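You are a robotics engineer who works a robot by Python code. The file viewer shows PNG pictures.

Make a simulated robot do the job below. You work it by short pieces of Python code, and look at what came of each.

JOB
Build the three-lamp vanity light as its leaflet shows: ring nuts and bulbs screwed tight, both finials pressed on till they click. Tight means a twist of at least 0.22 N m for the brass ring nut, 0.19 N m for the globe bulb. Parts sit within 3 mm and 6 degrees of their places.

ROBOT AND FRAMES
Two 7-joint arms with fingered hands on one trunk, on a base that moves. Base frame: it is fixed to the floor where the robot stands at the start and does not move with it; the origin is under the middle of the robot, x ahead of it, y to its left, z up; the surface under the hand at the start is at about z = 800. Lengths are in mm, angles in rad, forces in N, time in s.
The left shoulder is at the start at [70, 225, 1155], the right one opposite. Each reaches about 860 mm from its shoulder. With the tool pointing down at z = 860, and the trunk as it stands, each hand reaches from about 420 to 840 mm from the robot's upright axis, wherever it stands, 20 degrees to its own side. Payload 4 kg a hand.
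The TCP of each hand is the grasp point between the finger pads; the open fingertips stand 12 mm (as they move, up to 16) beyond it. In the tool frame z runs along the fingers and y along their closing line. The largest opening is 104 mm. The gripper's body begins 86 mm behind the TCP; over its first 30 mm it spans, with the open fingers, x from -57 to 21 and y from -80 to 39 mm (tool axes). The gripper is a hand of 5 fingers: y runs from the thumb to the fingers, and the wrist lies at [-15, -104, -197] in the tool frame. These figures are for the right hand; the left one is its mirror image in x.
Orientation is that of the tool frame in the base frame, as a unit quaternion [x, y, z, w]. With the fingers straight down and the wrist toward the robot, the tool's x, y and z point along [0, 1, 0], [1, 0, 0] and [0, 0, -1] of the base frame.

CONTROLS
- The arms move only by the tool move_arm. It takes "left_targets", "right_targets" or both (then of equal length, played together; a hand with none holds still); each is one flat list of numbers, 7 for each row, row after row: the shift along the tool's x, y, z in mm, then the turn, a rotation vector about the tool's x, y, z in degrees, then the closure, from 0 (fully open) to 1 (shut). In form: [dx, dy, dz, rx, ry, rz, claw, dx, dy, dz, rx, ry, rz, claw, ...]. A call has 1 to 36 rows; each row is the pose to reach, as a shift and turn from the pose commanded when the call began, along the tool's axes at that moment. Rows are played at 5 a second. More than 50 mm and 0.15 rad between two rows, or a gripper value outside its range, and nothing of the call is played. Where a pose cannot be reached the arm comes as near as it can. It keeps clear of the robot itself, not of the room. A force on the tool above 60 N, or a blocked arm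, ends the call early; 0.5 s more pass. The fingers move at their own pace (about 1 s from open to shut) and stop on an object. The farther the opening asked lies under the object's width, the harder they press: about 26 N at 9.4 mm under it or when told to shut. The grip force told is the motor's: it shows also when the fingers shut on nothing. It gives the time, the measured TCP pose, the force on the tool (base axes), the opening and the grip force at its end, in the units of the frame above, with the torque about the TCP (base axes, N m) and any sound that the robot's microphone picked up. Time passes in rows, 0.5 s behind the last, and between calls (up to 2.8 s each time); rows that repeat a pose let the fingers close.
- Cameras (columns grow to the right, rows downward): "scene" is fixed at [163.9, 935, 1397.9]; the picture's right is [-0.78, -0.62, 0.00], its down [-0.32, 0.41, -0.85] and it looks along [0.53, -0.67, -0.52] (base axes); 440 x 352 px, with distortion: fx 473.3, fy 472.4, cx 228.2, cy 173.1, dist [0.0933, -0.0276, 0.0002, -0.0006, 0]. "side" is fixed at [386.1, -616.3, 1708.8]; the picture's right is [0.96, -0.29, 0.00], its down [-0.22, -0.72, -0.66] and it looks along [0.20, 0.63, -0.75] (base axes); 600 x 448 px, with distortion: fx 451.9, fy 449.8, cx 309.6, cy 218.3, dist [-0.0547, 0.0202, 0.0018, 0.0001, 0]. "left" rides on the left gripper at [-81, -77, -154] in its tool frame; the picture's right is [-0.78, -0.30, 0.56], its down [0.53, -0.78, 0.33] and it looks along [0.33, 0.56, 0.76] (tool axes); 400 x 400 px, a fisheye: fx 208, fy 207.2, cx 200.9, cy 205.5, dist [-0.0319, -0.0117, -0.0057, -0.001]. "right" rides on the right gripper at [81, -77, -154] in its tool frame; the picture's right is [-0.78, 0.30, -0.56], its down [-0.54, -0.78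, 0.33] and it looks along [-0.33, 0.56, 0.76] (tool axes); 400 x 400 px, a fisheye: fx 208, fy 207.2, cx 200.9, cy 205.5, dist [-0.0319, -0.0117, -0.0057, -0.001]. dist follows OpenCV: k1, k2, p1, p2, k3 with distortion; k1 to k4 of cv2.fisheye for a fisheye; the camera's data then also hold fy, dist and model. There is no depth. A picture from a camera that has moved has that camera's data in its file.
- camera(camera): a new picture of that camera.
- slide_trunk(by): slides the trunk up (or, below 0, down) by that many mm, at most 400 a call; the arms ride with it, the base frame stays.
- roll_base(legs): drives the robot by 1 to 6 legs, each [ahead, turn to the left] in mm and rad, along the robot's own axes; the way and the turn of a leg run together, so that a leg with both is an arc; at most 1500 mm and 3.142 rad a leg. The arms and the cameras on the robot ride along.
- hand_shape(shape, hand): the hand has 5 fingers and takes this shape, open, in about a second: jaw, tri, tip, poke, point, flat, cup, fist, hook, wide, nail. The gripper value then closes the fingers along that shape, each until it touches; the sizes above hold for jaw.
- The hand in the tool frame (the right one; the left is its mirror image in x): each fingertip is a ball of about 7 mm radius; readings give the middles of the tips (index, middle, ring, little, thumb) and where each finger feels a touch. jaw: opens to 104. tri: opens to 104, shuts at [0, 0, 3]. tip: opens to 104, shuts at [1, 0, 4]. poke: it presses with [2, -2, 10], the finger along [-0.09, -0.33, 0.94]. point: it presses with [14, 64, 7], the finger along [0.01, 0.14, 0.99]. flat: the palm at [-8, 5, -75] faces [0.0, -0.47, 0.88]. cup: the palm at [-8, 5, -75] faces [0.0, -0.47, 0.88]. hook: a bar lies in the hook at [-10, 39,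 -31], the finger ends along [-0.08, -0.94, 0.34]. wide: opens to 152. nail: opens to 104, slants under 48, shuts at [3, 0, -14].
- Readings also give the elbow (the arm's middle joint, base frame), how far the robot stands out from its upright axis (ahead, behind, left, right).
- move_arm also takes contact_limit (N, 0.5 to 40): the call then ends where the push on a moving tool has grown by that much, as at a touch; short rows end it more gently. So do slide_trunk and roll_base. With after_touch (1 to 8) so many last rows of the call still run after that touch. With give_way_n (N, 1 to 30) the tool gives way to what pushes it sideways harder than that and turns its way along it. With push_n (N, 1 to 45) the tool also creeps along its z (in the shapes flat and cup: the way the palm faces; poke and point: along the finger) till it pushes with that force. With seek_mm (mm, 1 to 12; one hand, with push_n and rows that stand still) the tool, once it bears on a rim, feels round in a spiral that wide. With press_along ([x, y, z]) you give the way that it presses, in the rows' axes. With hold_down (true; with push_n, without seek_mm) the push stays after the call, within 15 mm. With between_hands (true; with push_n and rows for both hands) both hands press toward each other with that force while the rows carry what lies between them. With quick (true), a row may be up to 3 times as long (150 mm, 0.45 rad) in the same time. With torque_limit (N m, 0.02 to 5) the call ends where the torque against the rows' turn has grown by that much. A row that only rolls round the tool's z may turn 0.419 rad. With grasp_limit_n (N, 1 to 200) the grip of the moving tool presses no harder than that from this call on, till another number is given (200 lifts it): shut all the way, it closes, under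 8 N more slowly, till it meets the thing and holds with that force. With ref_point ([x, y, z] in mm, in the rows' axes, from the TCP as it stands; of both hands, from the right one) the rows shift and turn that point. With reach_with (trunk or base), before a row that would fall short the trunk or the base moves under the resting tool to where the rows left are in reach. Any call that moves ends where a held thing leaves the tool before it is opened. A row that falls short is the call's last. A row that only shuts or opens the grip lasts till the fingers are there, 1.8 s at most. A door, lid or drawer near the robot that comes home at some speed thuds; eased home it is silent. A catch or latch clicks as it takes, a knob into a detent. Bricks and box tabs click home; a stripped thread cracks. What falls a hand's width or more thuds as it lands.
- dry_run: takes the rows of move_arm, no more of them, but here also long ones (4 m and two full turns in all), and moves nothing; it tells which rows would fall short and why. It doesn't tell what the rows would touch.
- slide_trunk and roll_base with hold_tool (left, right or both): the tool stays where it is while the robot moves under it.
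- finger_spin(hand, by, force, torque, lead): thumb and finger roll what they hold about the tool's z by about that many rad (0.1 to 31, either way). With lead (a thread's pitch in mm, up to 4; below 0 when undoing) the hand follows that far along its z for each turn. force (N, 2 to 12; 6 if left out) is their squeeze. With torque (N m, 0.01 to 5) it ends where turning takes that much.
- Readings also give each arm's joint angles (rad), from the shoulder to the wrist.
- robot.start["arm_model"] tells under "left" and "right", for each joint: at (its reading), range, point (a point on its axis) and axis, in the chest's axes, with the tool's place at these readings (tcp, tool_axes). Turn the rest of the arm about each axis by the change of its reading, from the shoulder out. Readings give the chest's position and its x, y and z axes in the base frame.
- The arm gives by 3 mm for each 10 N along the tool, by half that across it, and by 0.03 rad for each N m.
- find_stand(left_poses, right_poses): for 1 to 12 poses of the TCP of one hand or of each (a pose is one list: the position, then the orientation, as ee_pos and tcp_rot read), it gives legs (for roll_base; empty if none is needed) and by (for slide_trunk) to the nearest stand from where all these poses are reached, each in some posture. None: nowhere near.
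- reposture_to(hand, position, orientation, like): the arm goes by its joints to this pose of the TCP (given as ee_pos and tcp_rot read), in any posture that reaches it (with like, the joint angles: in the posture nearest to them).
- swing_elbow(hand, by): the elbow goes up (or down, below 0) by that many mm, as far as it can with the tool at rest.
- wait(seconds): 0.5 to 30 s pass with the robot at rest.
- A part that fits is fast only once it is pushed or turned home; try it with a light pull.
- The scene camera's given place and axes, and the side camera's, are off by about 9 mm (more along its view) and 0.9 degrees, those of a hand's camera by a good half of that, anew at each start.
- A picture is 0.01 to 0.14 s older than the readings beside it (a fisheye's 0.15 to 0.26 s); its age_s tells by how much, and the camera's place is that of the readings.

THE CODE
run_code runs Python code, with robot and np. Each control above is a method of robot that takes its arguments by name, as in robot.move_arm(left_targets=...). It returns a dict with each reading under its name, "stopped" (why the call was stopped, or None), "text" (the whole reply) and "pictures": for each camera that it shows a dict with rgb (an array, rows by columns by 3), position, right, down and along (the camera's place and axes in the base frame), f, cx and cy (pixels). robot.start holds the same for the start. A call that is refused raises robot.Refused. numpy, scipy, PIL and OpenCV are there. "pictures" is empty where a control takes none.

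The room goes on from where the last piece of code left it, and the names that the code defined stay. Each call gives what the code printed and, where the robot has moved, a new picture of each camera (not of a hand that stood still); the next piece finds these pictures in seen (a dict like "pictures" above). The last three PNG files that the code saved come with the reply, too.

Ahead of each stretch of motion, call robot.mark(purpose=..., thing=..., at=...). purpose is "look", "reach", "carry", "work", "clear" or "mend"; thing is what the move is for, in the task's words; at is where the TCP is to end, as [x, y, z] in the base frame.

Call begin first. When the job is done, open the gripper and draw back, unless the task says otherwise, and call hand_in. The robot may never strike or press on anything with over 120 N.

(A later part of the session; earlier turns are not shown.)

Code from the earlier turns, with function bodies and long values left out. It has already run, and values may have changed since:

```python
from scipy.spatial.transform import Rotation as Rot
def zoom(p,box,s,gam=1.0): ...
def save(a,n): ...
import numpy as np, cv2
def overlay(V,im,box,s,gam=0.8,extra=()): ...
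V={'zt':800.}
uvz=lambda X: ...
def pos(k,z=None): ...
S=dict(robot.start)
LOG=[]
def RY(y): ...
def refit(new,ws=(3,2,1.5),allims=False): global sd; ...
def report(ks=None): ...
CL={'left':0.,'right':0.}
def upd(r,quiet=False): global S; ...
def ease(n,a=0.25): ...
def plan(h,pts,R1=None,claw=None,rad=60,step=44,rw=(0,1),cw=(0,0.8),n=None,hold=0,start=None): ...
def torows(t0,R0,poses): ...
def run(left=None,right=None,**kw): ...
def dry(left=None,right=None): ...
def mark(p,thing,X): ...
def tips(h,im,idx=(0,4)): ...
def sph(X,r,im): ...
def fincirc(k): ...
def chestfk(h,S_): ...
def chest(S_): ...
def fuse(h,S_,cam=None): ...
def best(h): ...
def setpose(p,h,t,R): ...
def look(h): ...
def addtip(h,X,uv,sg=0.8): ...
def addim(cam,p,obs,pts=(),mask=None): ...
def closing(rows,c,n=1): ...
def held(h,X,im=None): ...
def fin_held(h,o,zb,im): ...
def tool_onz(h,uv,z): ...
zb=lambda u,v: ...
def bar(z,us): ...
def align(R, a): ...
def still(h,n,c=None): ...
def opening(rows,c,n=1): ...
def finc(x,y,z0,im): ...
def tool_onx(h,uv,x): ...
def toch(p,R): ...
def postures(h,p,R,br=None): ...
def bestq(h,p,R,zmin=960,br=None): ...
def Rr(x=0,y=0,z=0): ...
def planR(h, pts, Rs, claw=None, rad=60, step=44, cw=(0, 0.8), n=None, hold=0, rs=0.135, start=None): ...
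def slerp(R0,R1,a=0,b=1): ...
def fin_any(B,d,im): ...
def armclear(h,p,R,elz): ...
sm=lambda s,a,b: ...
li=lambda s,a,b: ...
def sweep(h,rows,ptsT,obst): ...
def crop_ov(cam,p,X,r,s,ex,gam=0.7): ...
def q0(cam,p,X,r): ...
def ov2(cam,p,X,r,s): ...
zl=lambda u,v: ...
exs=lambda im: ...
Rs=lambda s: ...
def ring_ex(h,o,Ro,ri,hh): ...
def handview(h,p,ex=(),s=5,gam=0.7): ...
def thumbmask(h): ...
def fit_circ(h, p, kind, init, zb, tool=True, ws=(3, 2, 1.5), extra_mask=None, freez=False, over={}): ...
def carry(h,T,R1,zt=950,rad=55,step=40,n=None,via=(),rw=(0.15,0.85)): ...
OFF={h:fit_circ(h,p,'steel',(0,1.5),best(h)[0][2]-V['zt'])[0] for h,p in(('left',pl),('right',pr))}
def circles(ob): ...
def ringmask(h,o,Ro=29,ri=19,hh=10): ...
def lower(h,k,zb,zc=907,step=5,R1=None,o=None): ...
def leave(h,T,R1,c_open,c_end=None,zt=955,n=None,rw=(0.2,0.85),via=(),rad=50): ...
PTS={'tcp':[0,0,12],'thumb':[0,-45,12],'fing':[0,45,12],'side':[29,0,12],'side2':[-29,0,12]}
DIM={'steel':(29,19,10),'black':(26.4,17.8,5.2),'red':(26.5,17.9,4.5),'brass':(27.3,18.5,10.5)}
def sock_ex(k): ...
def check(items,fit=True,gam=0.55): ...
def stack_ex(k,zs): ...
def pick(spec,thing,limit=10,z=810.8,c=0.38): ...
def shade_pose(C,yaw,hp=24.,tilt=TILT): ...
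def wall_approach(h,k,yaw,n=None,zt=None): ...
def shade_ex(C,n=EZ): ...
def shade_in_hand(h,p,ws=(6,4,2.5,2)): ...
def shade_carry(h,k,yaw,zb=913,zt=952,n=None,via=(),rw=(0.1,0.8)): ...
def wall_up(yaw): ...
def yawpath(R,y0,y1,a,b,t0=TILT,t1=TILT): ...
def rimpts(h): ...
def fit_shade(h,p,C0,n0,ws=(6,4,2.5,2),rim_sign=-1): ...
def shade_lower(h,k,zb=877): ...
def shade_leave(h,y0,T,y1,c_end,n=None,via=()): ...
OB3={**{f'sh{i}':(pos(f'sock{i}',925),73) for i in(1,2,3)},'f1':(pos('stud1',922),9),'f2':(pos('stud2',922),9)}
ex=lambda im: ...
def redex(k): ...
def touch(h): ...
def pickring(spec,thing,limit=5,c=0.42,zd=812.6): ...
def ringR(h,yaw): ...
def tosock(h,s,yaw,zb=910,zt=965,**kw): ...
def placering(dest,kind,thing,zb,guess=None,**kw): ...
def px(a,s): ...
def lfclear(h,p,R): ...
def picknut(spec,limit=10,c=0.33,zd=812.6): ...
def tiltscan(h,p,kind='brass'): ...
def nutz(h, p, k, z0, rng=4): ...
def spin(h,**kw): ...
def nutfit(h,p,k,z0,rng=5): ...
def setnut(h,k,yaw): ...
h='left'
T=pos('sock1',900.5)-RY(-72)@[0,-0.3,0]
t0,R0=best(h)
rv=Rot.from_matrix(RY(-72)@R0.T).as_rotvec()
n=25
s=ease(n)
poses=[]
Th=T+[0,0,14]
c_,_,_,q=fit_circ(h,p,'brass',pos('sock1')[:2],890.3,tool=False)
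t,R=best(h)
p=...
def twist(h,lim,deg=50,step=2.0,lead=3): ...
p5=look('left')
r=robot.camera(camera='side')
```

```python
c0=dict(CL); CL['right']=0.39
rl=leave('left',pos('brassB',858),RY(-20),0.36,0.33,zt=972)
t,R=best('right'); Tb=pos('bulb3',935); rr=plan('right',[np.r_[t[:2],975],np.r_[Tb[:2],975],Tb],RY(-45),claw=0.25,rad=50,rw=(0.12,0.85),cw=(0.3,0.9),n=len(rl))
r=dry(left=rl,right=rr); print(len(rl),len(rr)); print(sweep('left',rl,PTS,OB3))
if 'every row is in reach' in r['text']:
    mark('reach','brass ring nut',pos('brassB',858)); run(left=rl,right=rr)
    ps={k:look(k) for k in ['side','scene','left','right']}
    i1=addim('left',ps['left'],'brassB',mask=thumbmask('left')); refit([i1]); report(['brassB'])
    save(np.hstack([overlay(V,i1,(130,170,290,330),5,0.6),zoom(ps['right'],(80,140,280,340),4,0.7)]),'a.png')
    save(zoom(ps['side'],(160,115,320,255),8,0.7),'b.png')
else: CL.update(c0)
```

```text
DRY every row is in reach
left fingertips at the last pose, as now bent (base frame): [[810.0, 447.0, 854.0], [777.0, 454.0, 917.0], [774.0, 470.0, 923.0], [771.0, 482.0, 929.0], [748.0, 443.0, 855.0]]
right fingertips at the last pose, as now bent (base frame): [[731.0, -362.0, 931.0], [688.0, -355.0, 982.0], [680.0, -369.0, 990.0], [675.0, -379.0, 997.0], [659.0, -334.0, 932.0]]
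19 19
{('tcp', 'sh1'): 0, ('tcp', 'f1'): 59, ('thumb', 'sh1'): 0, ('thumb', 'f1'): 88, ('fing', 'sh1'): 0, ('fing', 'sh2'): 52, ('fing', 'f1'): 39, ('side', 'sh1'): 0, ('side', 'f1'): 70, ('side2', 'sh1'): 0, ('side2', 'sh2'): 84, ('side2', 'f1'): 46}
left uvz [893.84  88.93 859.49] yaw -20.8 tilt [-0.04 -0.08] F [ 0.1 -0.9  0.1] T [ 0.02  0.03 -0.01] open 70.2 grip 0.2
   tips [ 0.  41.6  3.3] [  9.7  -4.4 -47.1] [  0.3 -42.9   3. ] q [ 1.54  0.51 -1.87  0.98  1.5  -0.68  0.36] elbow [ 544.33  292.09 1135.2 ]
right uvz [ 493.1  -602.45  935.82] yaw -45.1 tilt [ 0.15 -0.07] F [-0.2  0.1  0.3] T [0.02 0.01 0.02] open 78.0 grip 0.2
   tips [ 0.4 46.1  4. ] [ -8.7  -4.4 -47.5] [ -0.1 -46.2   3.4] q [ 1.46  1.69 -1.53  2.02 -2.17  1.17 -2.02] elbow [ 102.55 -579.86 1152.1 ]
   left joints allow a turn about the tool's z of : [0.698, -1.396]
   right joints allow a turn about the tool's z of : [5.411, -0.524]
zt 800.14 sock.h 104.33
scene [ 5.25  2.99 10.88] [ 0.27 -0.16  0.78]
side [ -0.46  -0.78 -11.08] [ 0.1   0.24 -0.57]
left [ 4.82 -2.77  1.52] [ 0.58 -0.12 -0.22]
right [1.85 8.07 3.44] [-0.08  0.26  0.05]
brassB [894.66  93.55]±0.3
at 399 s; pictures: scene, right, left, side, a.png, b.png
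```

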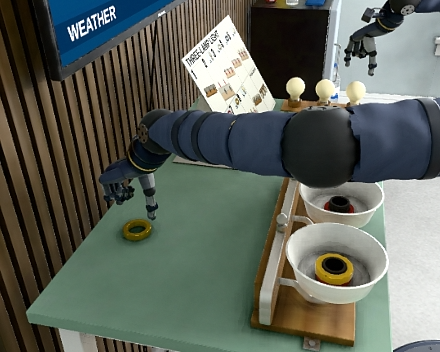

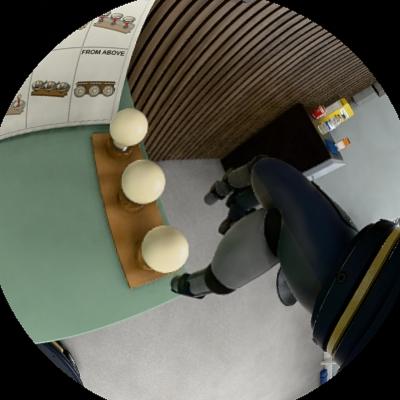

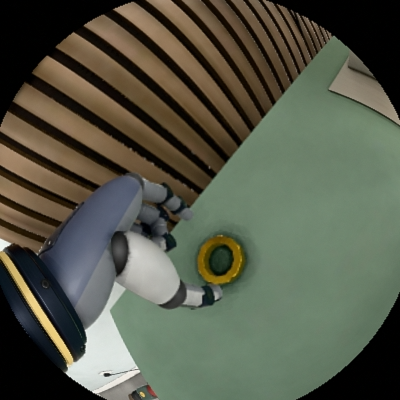

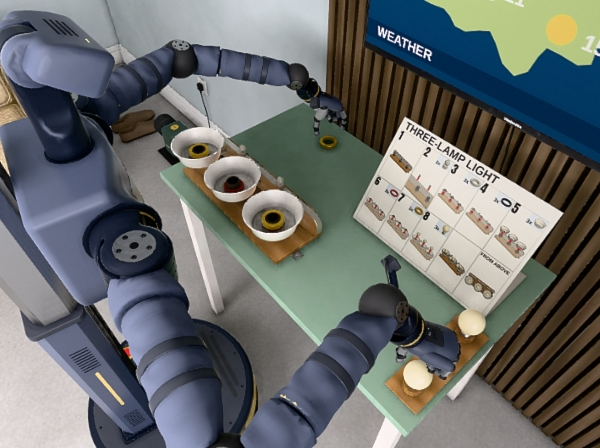

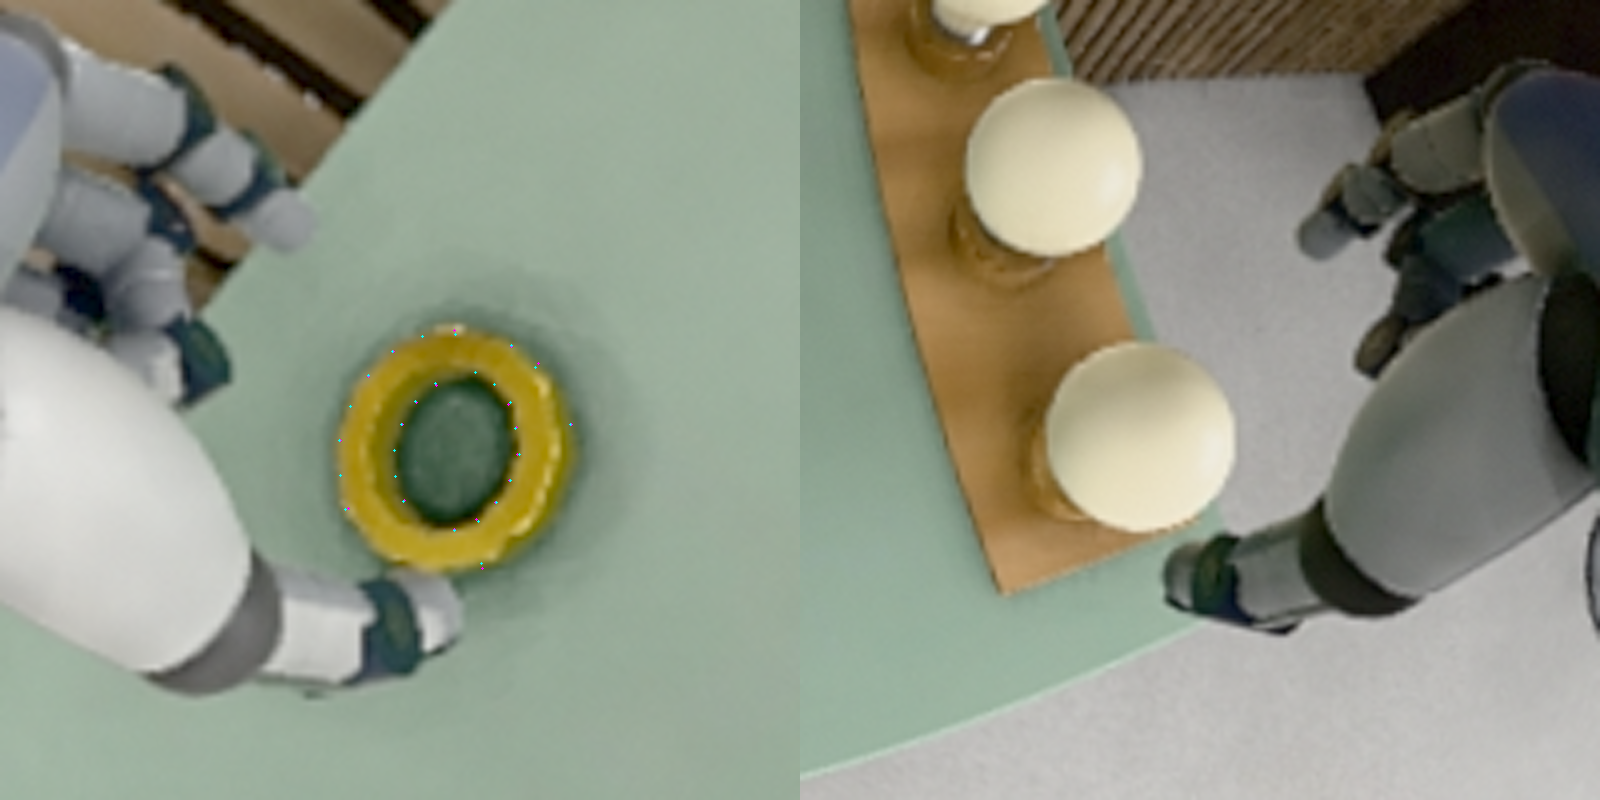

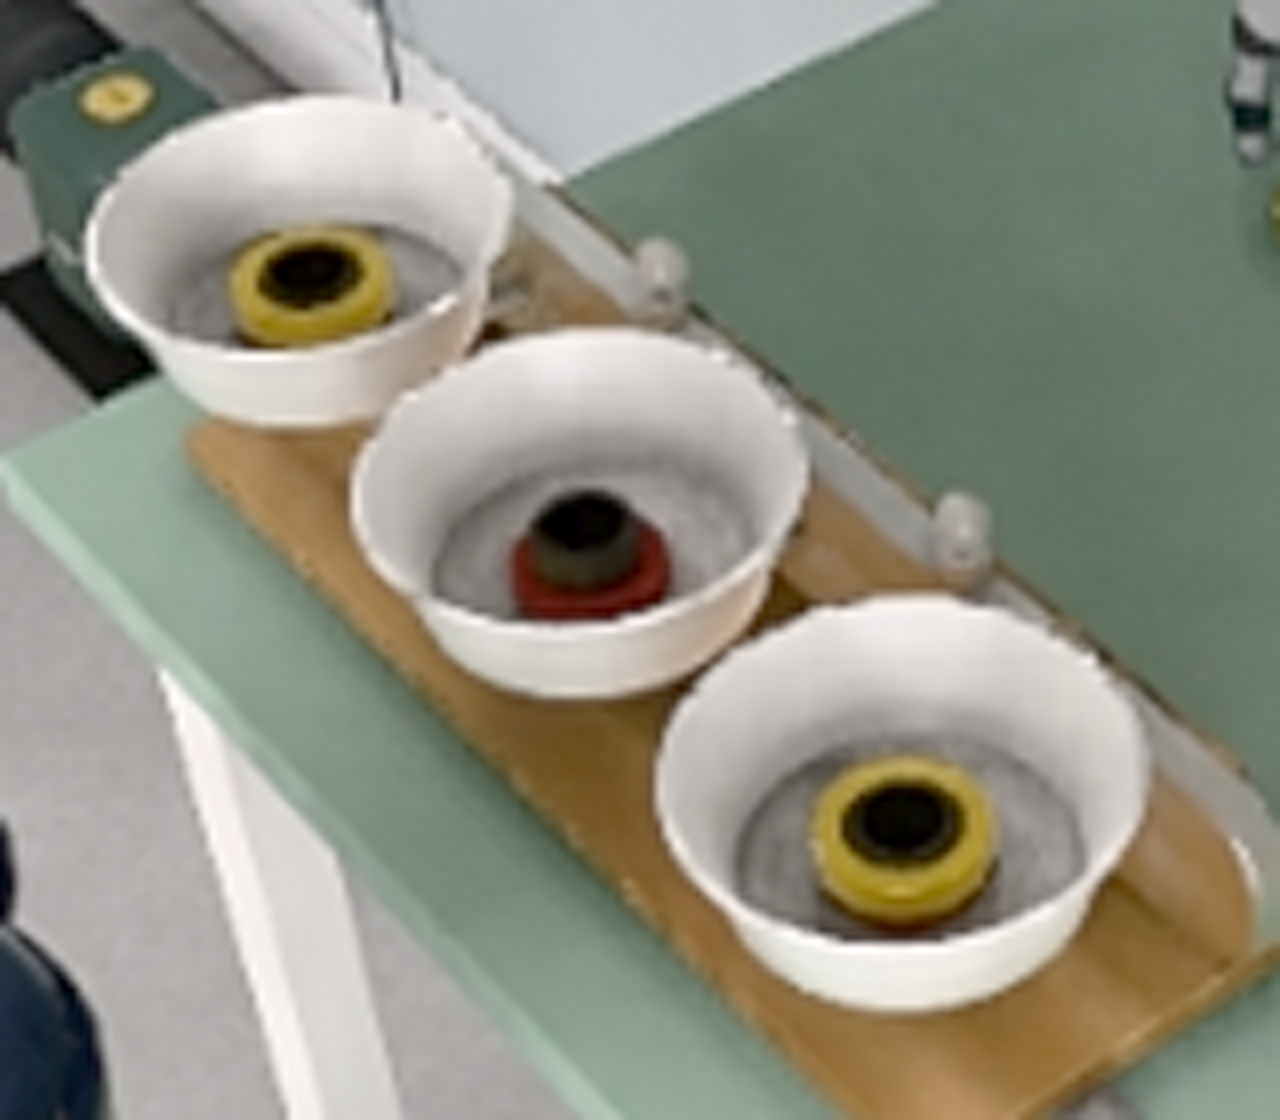

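```python
h='left'; pb={k:ps[k] for k in('right','side','scene')}
p0=picknut({'left':('brassB',RY(-20))})
if 46<S[h+'_opening']<53 and np.linalg.norm(OFF[h][:2])<3.5:
    rows,T=tosock(h,'sock2',-76,zb=911,zt=968); r=dry(left=rows)
    if 'every row is in reach' in r['text']:
        mark('carry','brass ring nut',T); run(left=rows); p1=look(h)
        o,_,_,q=fit_circ(h,p1,'brass',OFF[h],OFF[h][2]); print('refit',o,q,touch(h)); tiltscan(h,p1)
        save(handview(h,p1,ring_ex(h,OFF[h],*DIM['brass']),s=6,gam=0.6),'b.png')
        if np.linalg.norm((o-OFF[h])[:2])<1.2 and q[1]<0.4:
            OFF[h]=(o+OFF[h])/2; c,p2,r=setnut(h,'sock2',-76)
            save(handview(h,p2,ring_ex(h,OFF[h],*DIM['brass']),s=6,gam=0.6),'c.png')
```

```text
left uvz [894.78  93.49 812.46] yaw -19.8 tilt [ 0.02 -0.11] F [0.4 1.1 1.8] T [-0.02 -0.1   0.04] open 52.1 grip 9.7
   tips [ 0.2 33.2  4.7] [  9.4  -4.2 -48.4] [ -0.3 -33.3   2.2] q [ 1.45  0.48 -1.86  0.91  1.48 -0.61  0.36] elbow [ 541.49  284.49 1109.4 ]
   left_mean force : [0.38, 0.21, 1.15]
   left_touch : [[-0.6, 29.5, 6.2], None, None, None, [-1.4, -29.5, 4.0]]
   right_mean force : [-0.03, -0.23, 0.19]
   left joints allow a turn about the tool's z of : [0.0, -1.222]
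left offset [ 0.25  0.25 11.95] axis [ 0. -0.  1.] (29, 0.14) touch [[-0.6, 29.5, 6.2], None, [-1.4, -29.5, 4.0]]
DRY every row is in reach
left fingertips at the last pose, as now bent (base frame): [[467.0, 227.0, 918.0], [451.0, 262.0, 970.0], [462.0, 274.0, 978.0], [470.0, 282.0, 985.0], [425.0, 280.0, 919.0]]
left uvz [510.9   48.52 921.15] yaw -76.0 tilt [-0.25 -0.08] F [-0.4  0.2 -0.4] T [ 0.01 -0.02  0.  ] open 49.9 grip 9.8
   tips [-0.4 32.2  3.9] [  8.7  -1.8 -59.7] [ -0.3 -32.8   3.4] q [ 1.68  1.11 -1.83  2.37  1.43 -0.78  0.1 ] elbow [ 429.47  453.31 1164.3 ]
   left_touch : [[0.7, 27.7, 4.0], None, None, None, [-1.2, -28.0, 3.4]]
   left joints allow a turn about the tool's z of : [3.491, -0.349]
refit [ 0.64  0.25 11.95] (26, 0.23) [[0.7, 27.7, 4.0], None, [-1.2, -28.0, 3.4]]
    (-8, [1.5, -0.1, 11.8], (21, 0.45), 0.488)
    (-4, [0.8, 0.2, 11.9], (27, 0.34), 0.424)
    (-2, [0.8, 0.2, 11.9], (28, 0.27), 0.335)
    (0, [0.6, 0.2, 12.0], (26, 0.23), 0.277)
    (2, [0.1, 0.3, 12.0], (27, 0.31), 0.376)
    (4, [-0.5, 0.2, 11.9], (23, 0.36), 0.38)
    (8, [-1.8, -0.3, 11.8], (20, 0.16), 0.322)
STOPPED: stopped in row 5 (left hand): the force on the tool changed by as much as was asked; the commanded pose now lies on the row's line, as far along as the tool got
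left uvz [510.63  49.42 910.57] yaw -76.0 tilt [0.13 0.09] F [-0.1  0.5  0.2] T [-0.03 -0.01 -0.01] open 49.7 grip 9.9
   tips [-0.4 32.2  3.9] [  8.7  -1.8 -59.7] [ -0.3 -32.8   3.4] q [ 1.65  1.11 -1.84  2.37  1.37 -0.76  0.12] elbow [ 429.33  450.53 1160.5 ]
   left_touch : [[0.6, 28.0, 4.0], None, None, None, [-1.1, -28.0, 3.4]]
   left joints allow a turn about the tool's z of : [3.491, -0.349]
   stopped in row 5 (left hand) : the force on the tool changed by as much as was asked; the commanded pose now lies on the row's line, as far along as the tool got
nut [511.15  49.3  898.62] socket [510.89  48.96] [[0.6, 28.0, 4.0], None, [-1.1, -28.0, 3.4]]
(899.8, (24, 0.31))
at 407 s; pictures: scene, left, side, a.png, b.png, c.png
```

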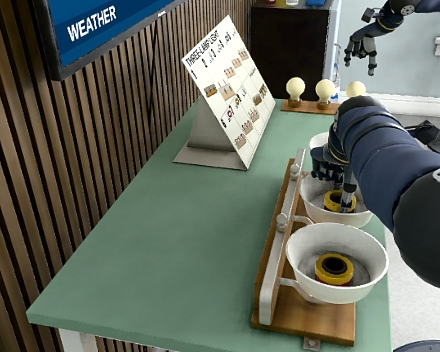

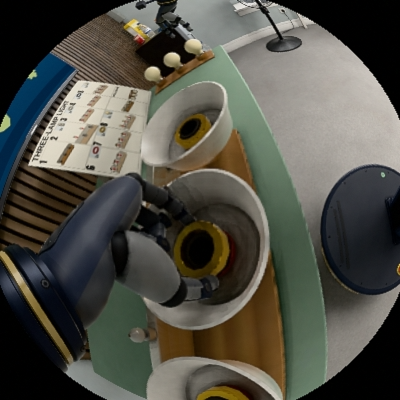

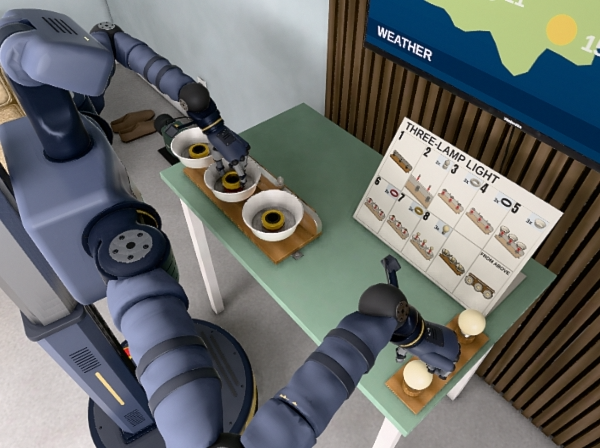

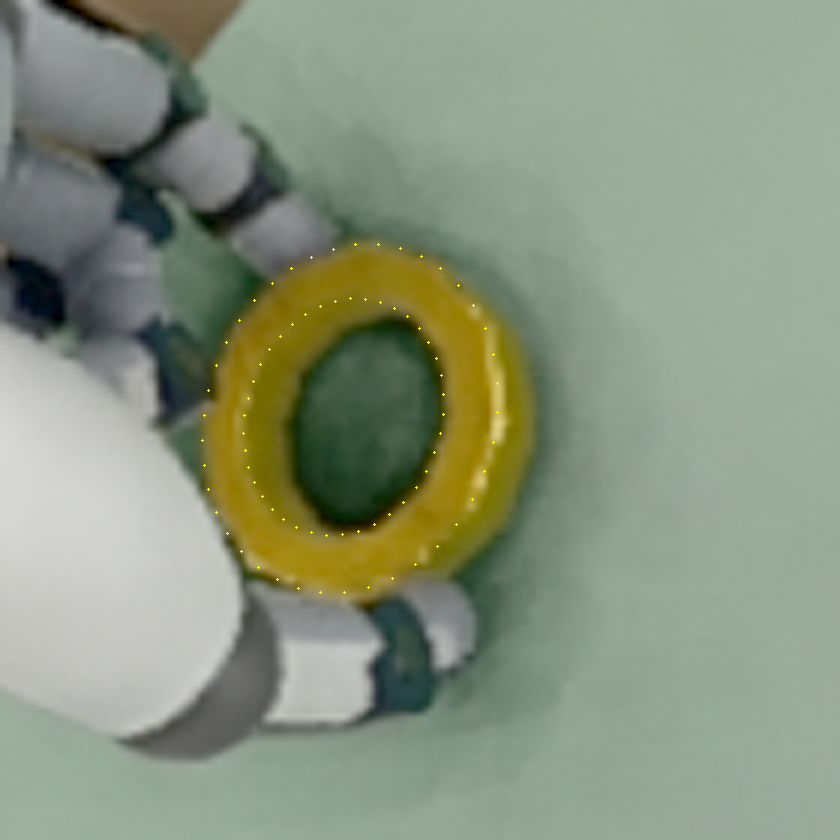

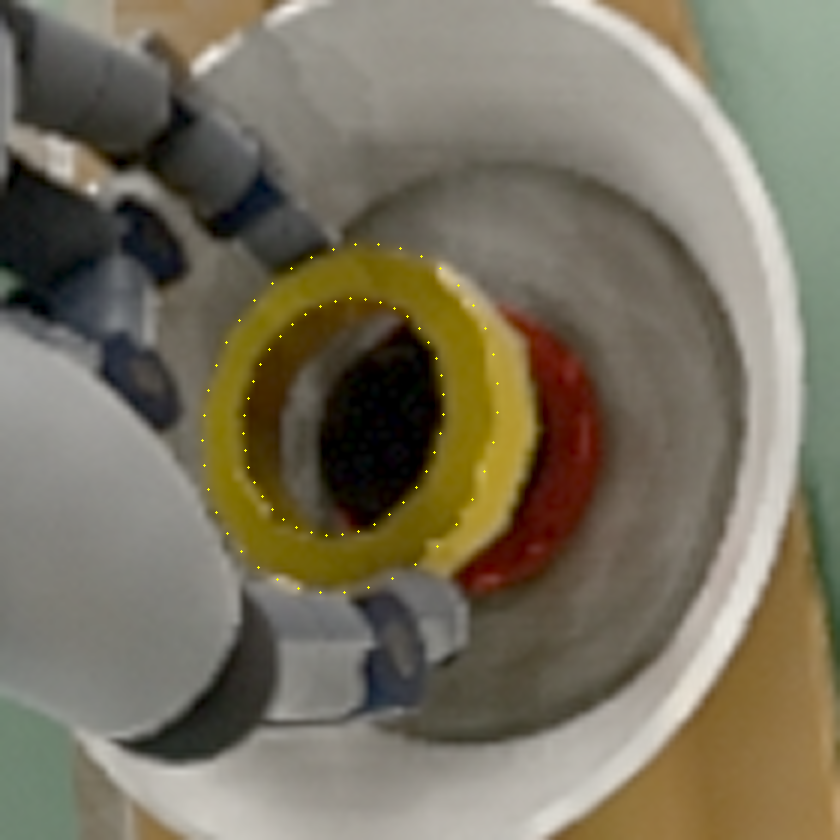

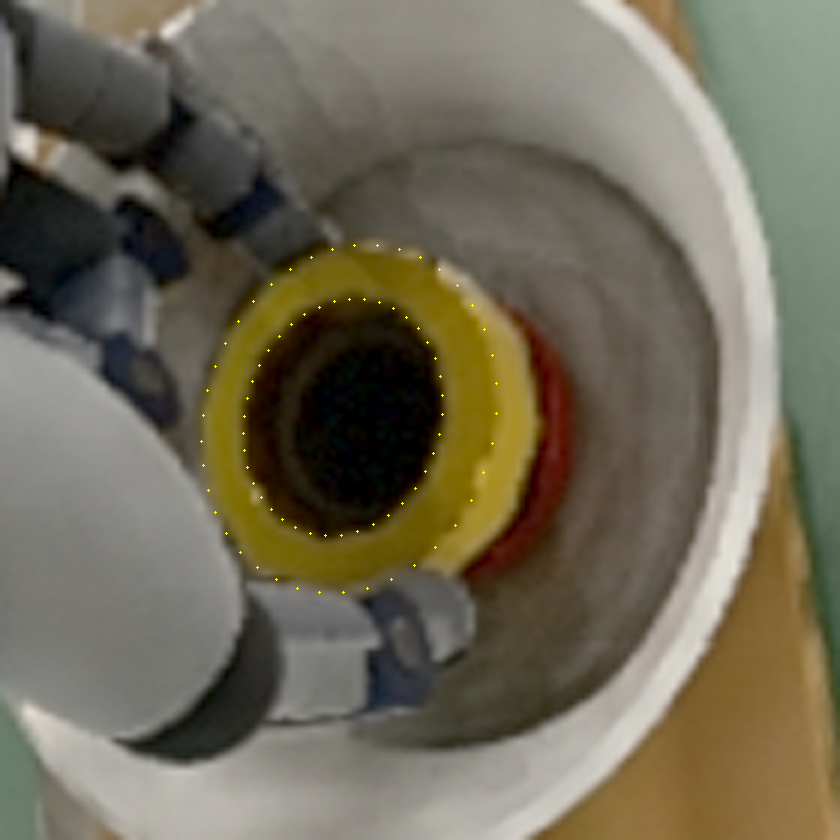

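```python
mark('work','brass ring nut',pos('sock2',901))
r=spin(h,by=17.5,force=6,torque=0.12,lead=3.6)
ps={k:look(k) for k in ['side','scene','left']}
print([nutfit(k,ps[k],'sock2',892) for k in ps])
save(np.hstack([handview(h,p2,(),s=6,gam=0.6),handview(h,ps['left'],(),s=6,gam=0.6)]),'a.png')
```

```text
STOPPED: the twist at the wrist rose to the torque asked for
clock 456.9
left uvz [511.49  49.83 902.93] yaw -76.1 tilt [0.12 0.13] F [-0.6 -0.3  0.3] T [-0.05  0.01 -0.01] open 72.4 grip 0.0
   tips [-13.5  33.1   3.9] [  8.7  -2.  -51.3] [ 14.1 -34.    3.6] q [ 1.63  1.11 -1.85  2.37  1.35 -0.75  0.12] elbow [ 431.54  452.06 1157.1 ]
   fingers rolled : 14.556
   strokes : 25
[(891.7, (28, 0.64)), (890.0, (27, 0.57)), (889.4, (24, 0.51))]
at 457 s; pictures: scene, left, side, a.png
```

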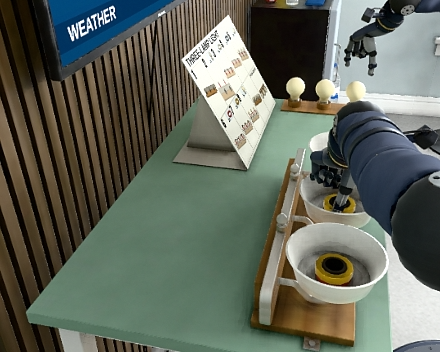

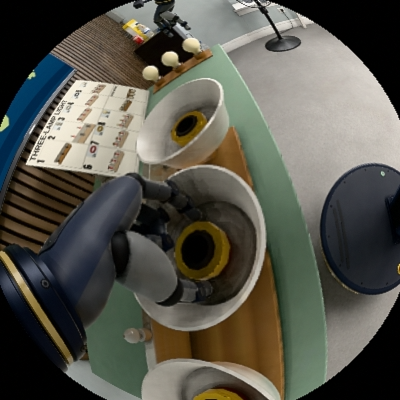

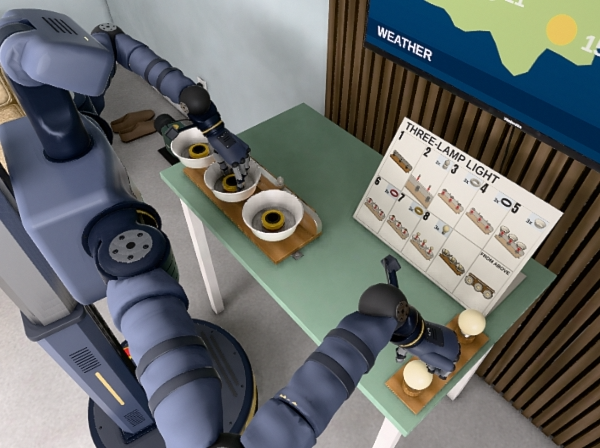

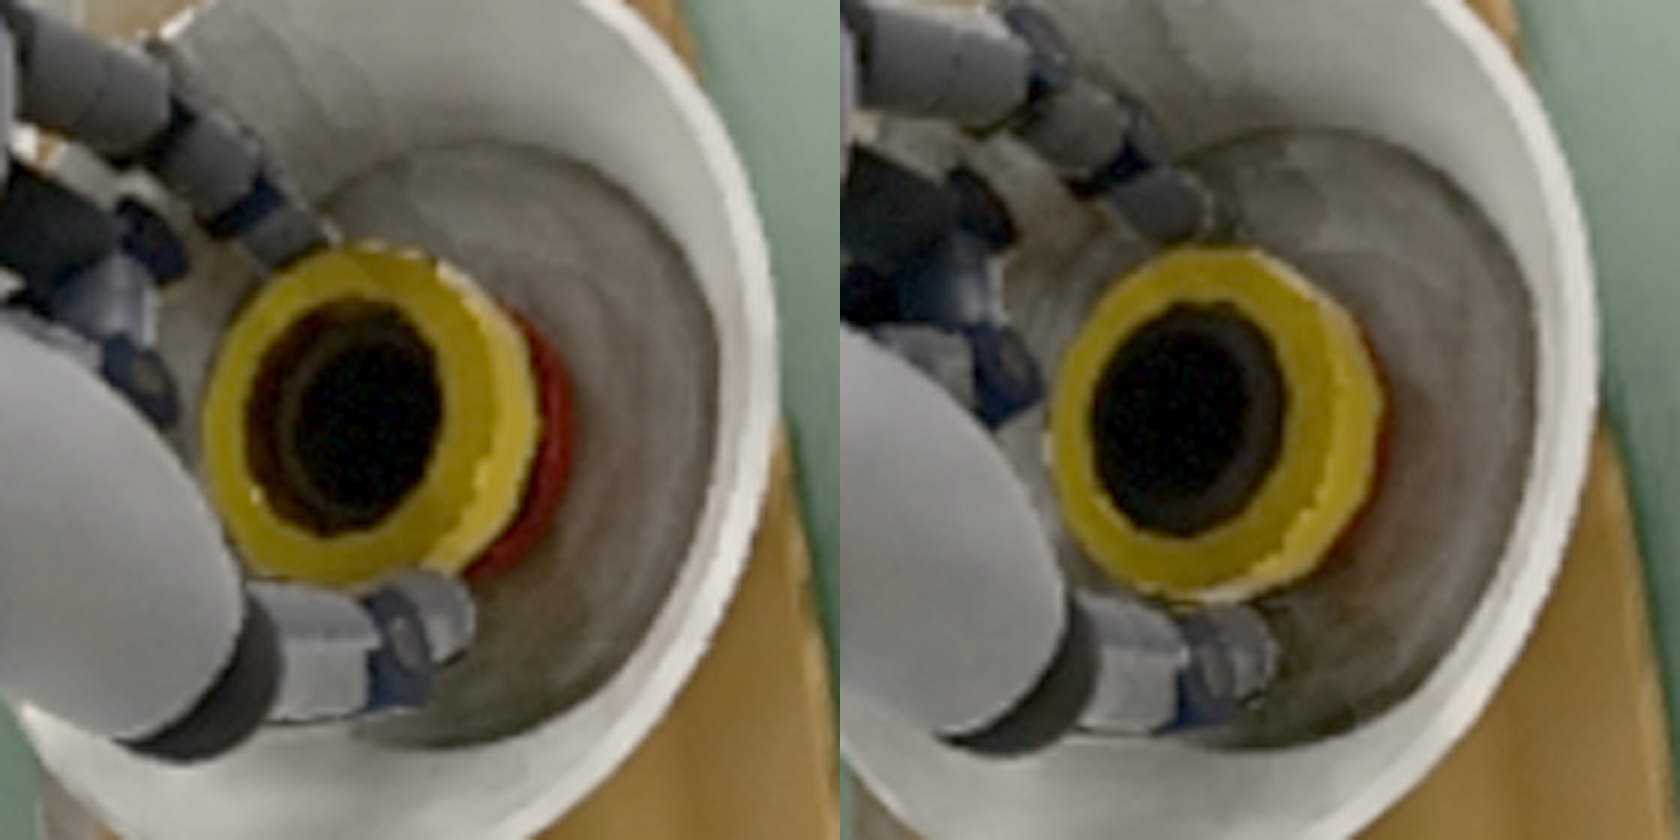

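```python
def tighten(h,T,R1,grip,target,c_open=0.36,deg=60,step=2.0,lead=3):
    t,R=best(h); rows=closing(torows(t,R,[((t+T)/2,R1,c_open),(T,R1,c_open)]),1.0,2)
    r=run(**{h:rows},grasp_limit_n=grip); t0=r[h+'_wrist_torque'][2]; print(touch(h))
    if abs(t0)>0.15 or S[h+'_opening']<40: return r
    r=twist(h,round(target-0.8*t0,3),deg,step,lead); print(touch(h)); return r
mark('work','brass ring nut',pos('sock2',900.5))
r=tighten(h,pos('sock2',900.5),RY(-76),18,0.29)
p5=look(h); print(nutfit(h,p5,'sock2',891)); save(handview(h,p5,(),s=6,gam=0.6),'a.png')
```

```text
left uvz [510.76  49.1  900.23] yaw -76.2 tilt [0.1  0.13] F [ 0.2  0.5 -0.2] T [ 0.03 -0.01  0.02] open 46.1 grip 18.5
   tips [-1. 30.  4.] [  9.   -3.3 -53.8] [  0.  -32.2   3.2] q [ 1.62  1.1  -1.85  2.37  1.34 -0.75  0.12] elbow [ 435.2   452.39 1154.4 ]
   left_mean force : [0.67, -0.14, 0.07]
   left_touch : [[-0.5, 27.2, 3.7], None, None, None, [-0.2, -28.2, 3.0]]
   right_mean force : [-0.21, -0.27, 0.32]
   left joints allow a turn about the tool's z of : [3.491, -0.349]
[[-0.5, 27.2, 3.7], None, [-0.2, -28.2, 3.0]]
STOPPED: stopped in row 5 (left hand): the torque grew by the amount asked; the commanded pose is now the measured one
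left uvz [511.61  48.98 899.92] yaw -83.7 tilt [-0.13  0.07] F [1.1 0.7 0.5] T [0.02 0.   0.22] open 45.6 grip 18.1
   tips [-0.3 30.2  3.3] [  8.4  -3.1 -58.9] [ -2.4 -33.1   3.4] q [ 1.62  1.09 -1.85  2.31  1.51 -0.74 -0.13] elbow [ 435.95  446.47 1157.7 ]
   left_touch : [[-0.5, 25.7, 3.9], None, None, None, [-4.2, -27.8, 3.2]]
   left joints allow a turn about the tool's z of : [3.316, -0.524]
   stopped in row 5 (left hand) : the torque grew by the amount asked; the commanded pose is now the measured one
[[-0.5, 25.7, 3.9], None, [-4.2, -27.8, 3.2]]
(889.7, (23, 0.32))
at 461 s; pictures: scene, left, side, a.png
```

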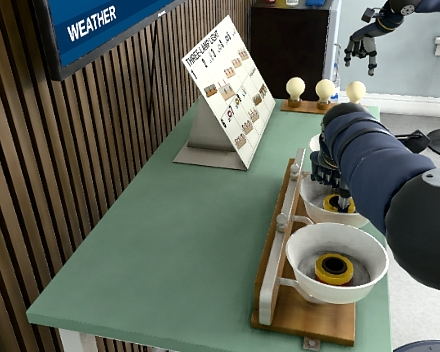

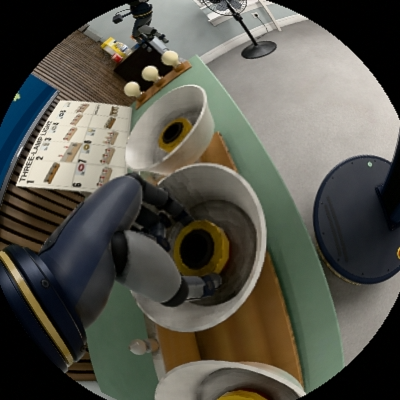

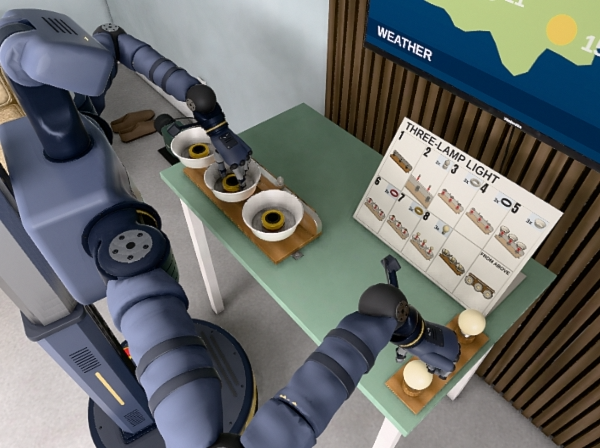

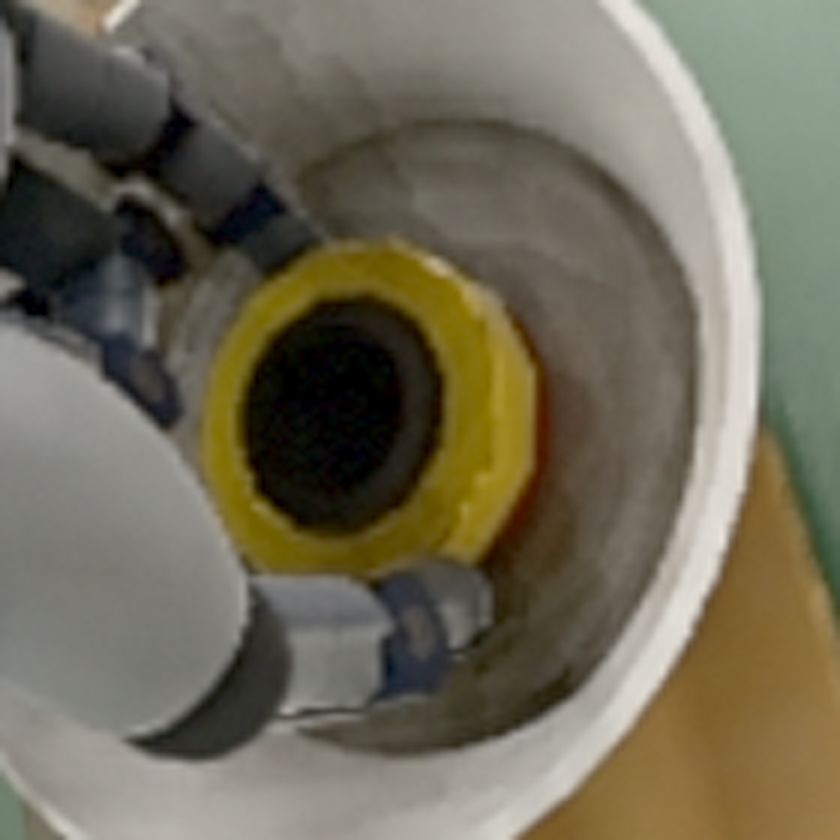

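```python
r=twist(h,0.11,deg=12,step=1.0); print(touch(h))
r=upd(robot.wait(seconds=0.5)); print(r['left_wrist_torque'])
```

```text
STOPPED: stopped in row 4 (left hand): the torque grew by the amount asked; the commanded pose is now the measured one
left uvz [511.31  48.94 899.81] yaw -86.1 tilt [-0.37  0.11] F [-1.4 -0.5  0.2] T [-0.06 -0.02  0.37] open 45.6 grip 18.0
   tips [-0.3 30.2  3.3] [  8.4  -3.1 -58.9] [  1.  -33.8   2.1] q [ 1.62  1.09 -1.84  2.29  1.57 -0.75 -0.21] elbow [ 437.05  445.   1158.  ]
   left_touch : [[0.4, 26.2, 4.2], None, None, None, [-0.4, -28.1, 3.4]]
   left joints allow a turn about the tool's z of : [3.316, -0.698]
   stopped in row 4 (left hand) : the torque grew by the amount asked; the commanded pose is now the measured one
[[0.4, 26.2, 4.2], None, [-0.4, -28.1, 3.4]]
[0.0, -0.01, 0.35]
at 464 s; pictures: scene, side
```

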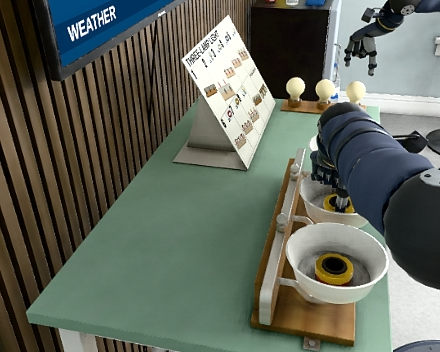

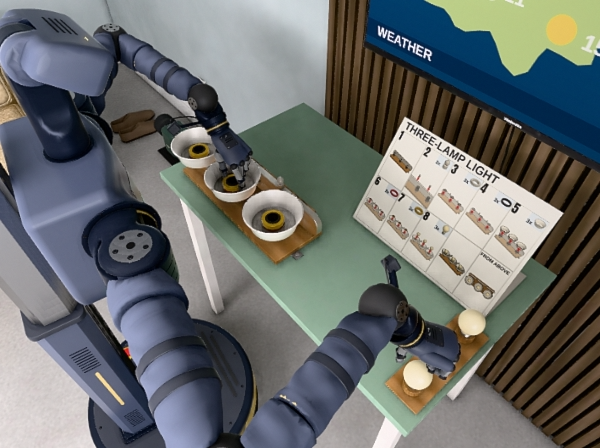

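```python
ps={k:look(k) for k in ['side','scene','right']}
i1=addim('right',ps['right'],'bulb1 bulb2 bulb3'); i2=addim('scene',ps['scene'],'bulb1 bulb2'); 
refit([i1,i2]); report(['bulb1','bulb2','bulb3']); print(V['bulb.h'],V['bulb.R'])
save(np.hstack([overlay(V,i1,(85,100,205,295),6,0.8),cv2.resize(zoom(ps['scene'],(278,65,375,120),12,0.8),(1164,660))[np.r_[0:660,[659]*510]]]),'a.png')
# the leaflet's picture of the bulb
save(np.hstack([zoom(p0[ 'left'],(0,0,1,1),1)[:0].reshape(0,0,3)]) if False else zoom(ps['side'],(380,295,500,420),8,0.8),'b.png')
```

```text
zt 800.14 sock.h 104.33
scene [ 5.09  2.87 10.96] [ 0.26 -0.15  0.78]
side [ -0.67  -0.91 -10.98] [ 0.09  0.25 -0.57]
left [ 4.82 -2.74  1.54] [ 0.58 -0.12 -0.21]
right [1.78 7.97 3.43] [-0.09  0.27  0.04]
bulb1 [ 668.94 -601.27]±0.5; bulb2 [ 580.87 -601.28]±0.5; bulb3 [ 492.59 -601.2 ]±0.5
64.15322551254509 28.06854371438641
at 464 s; pictures: a.png, b.png
```

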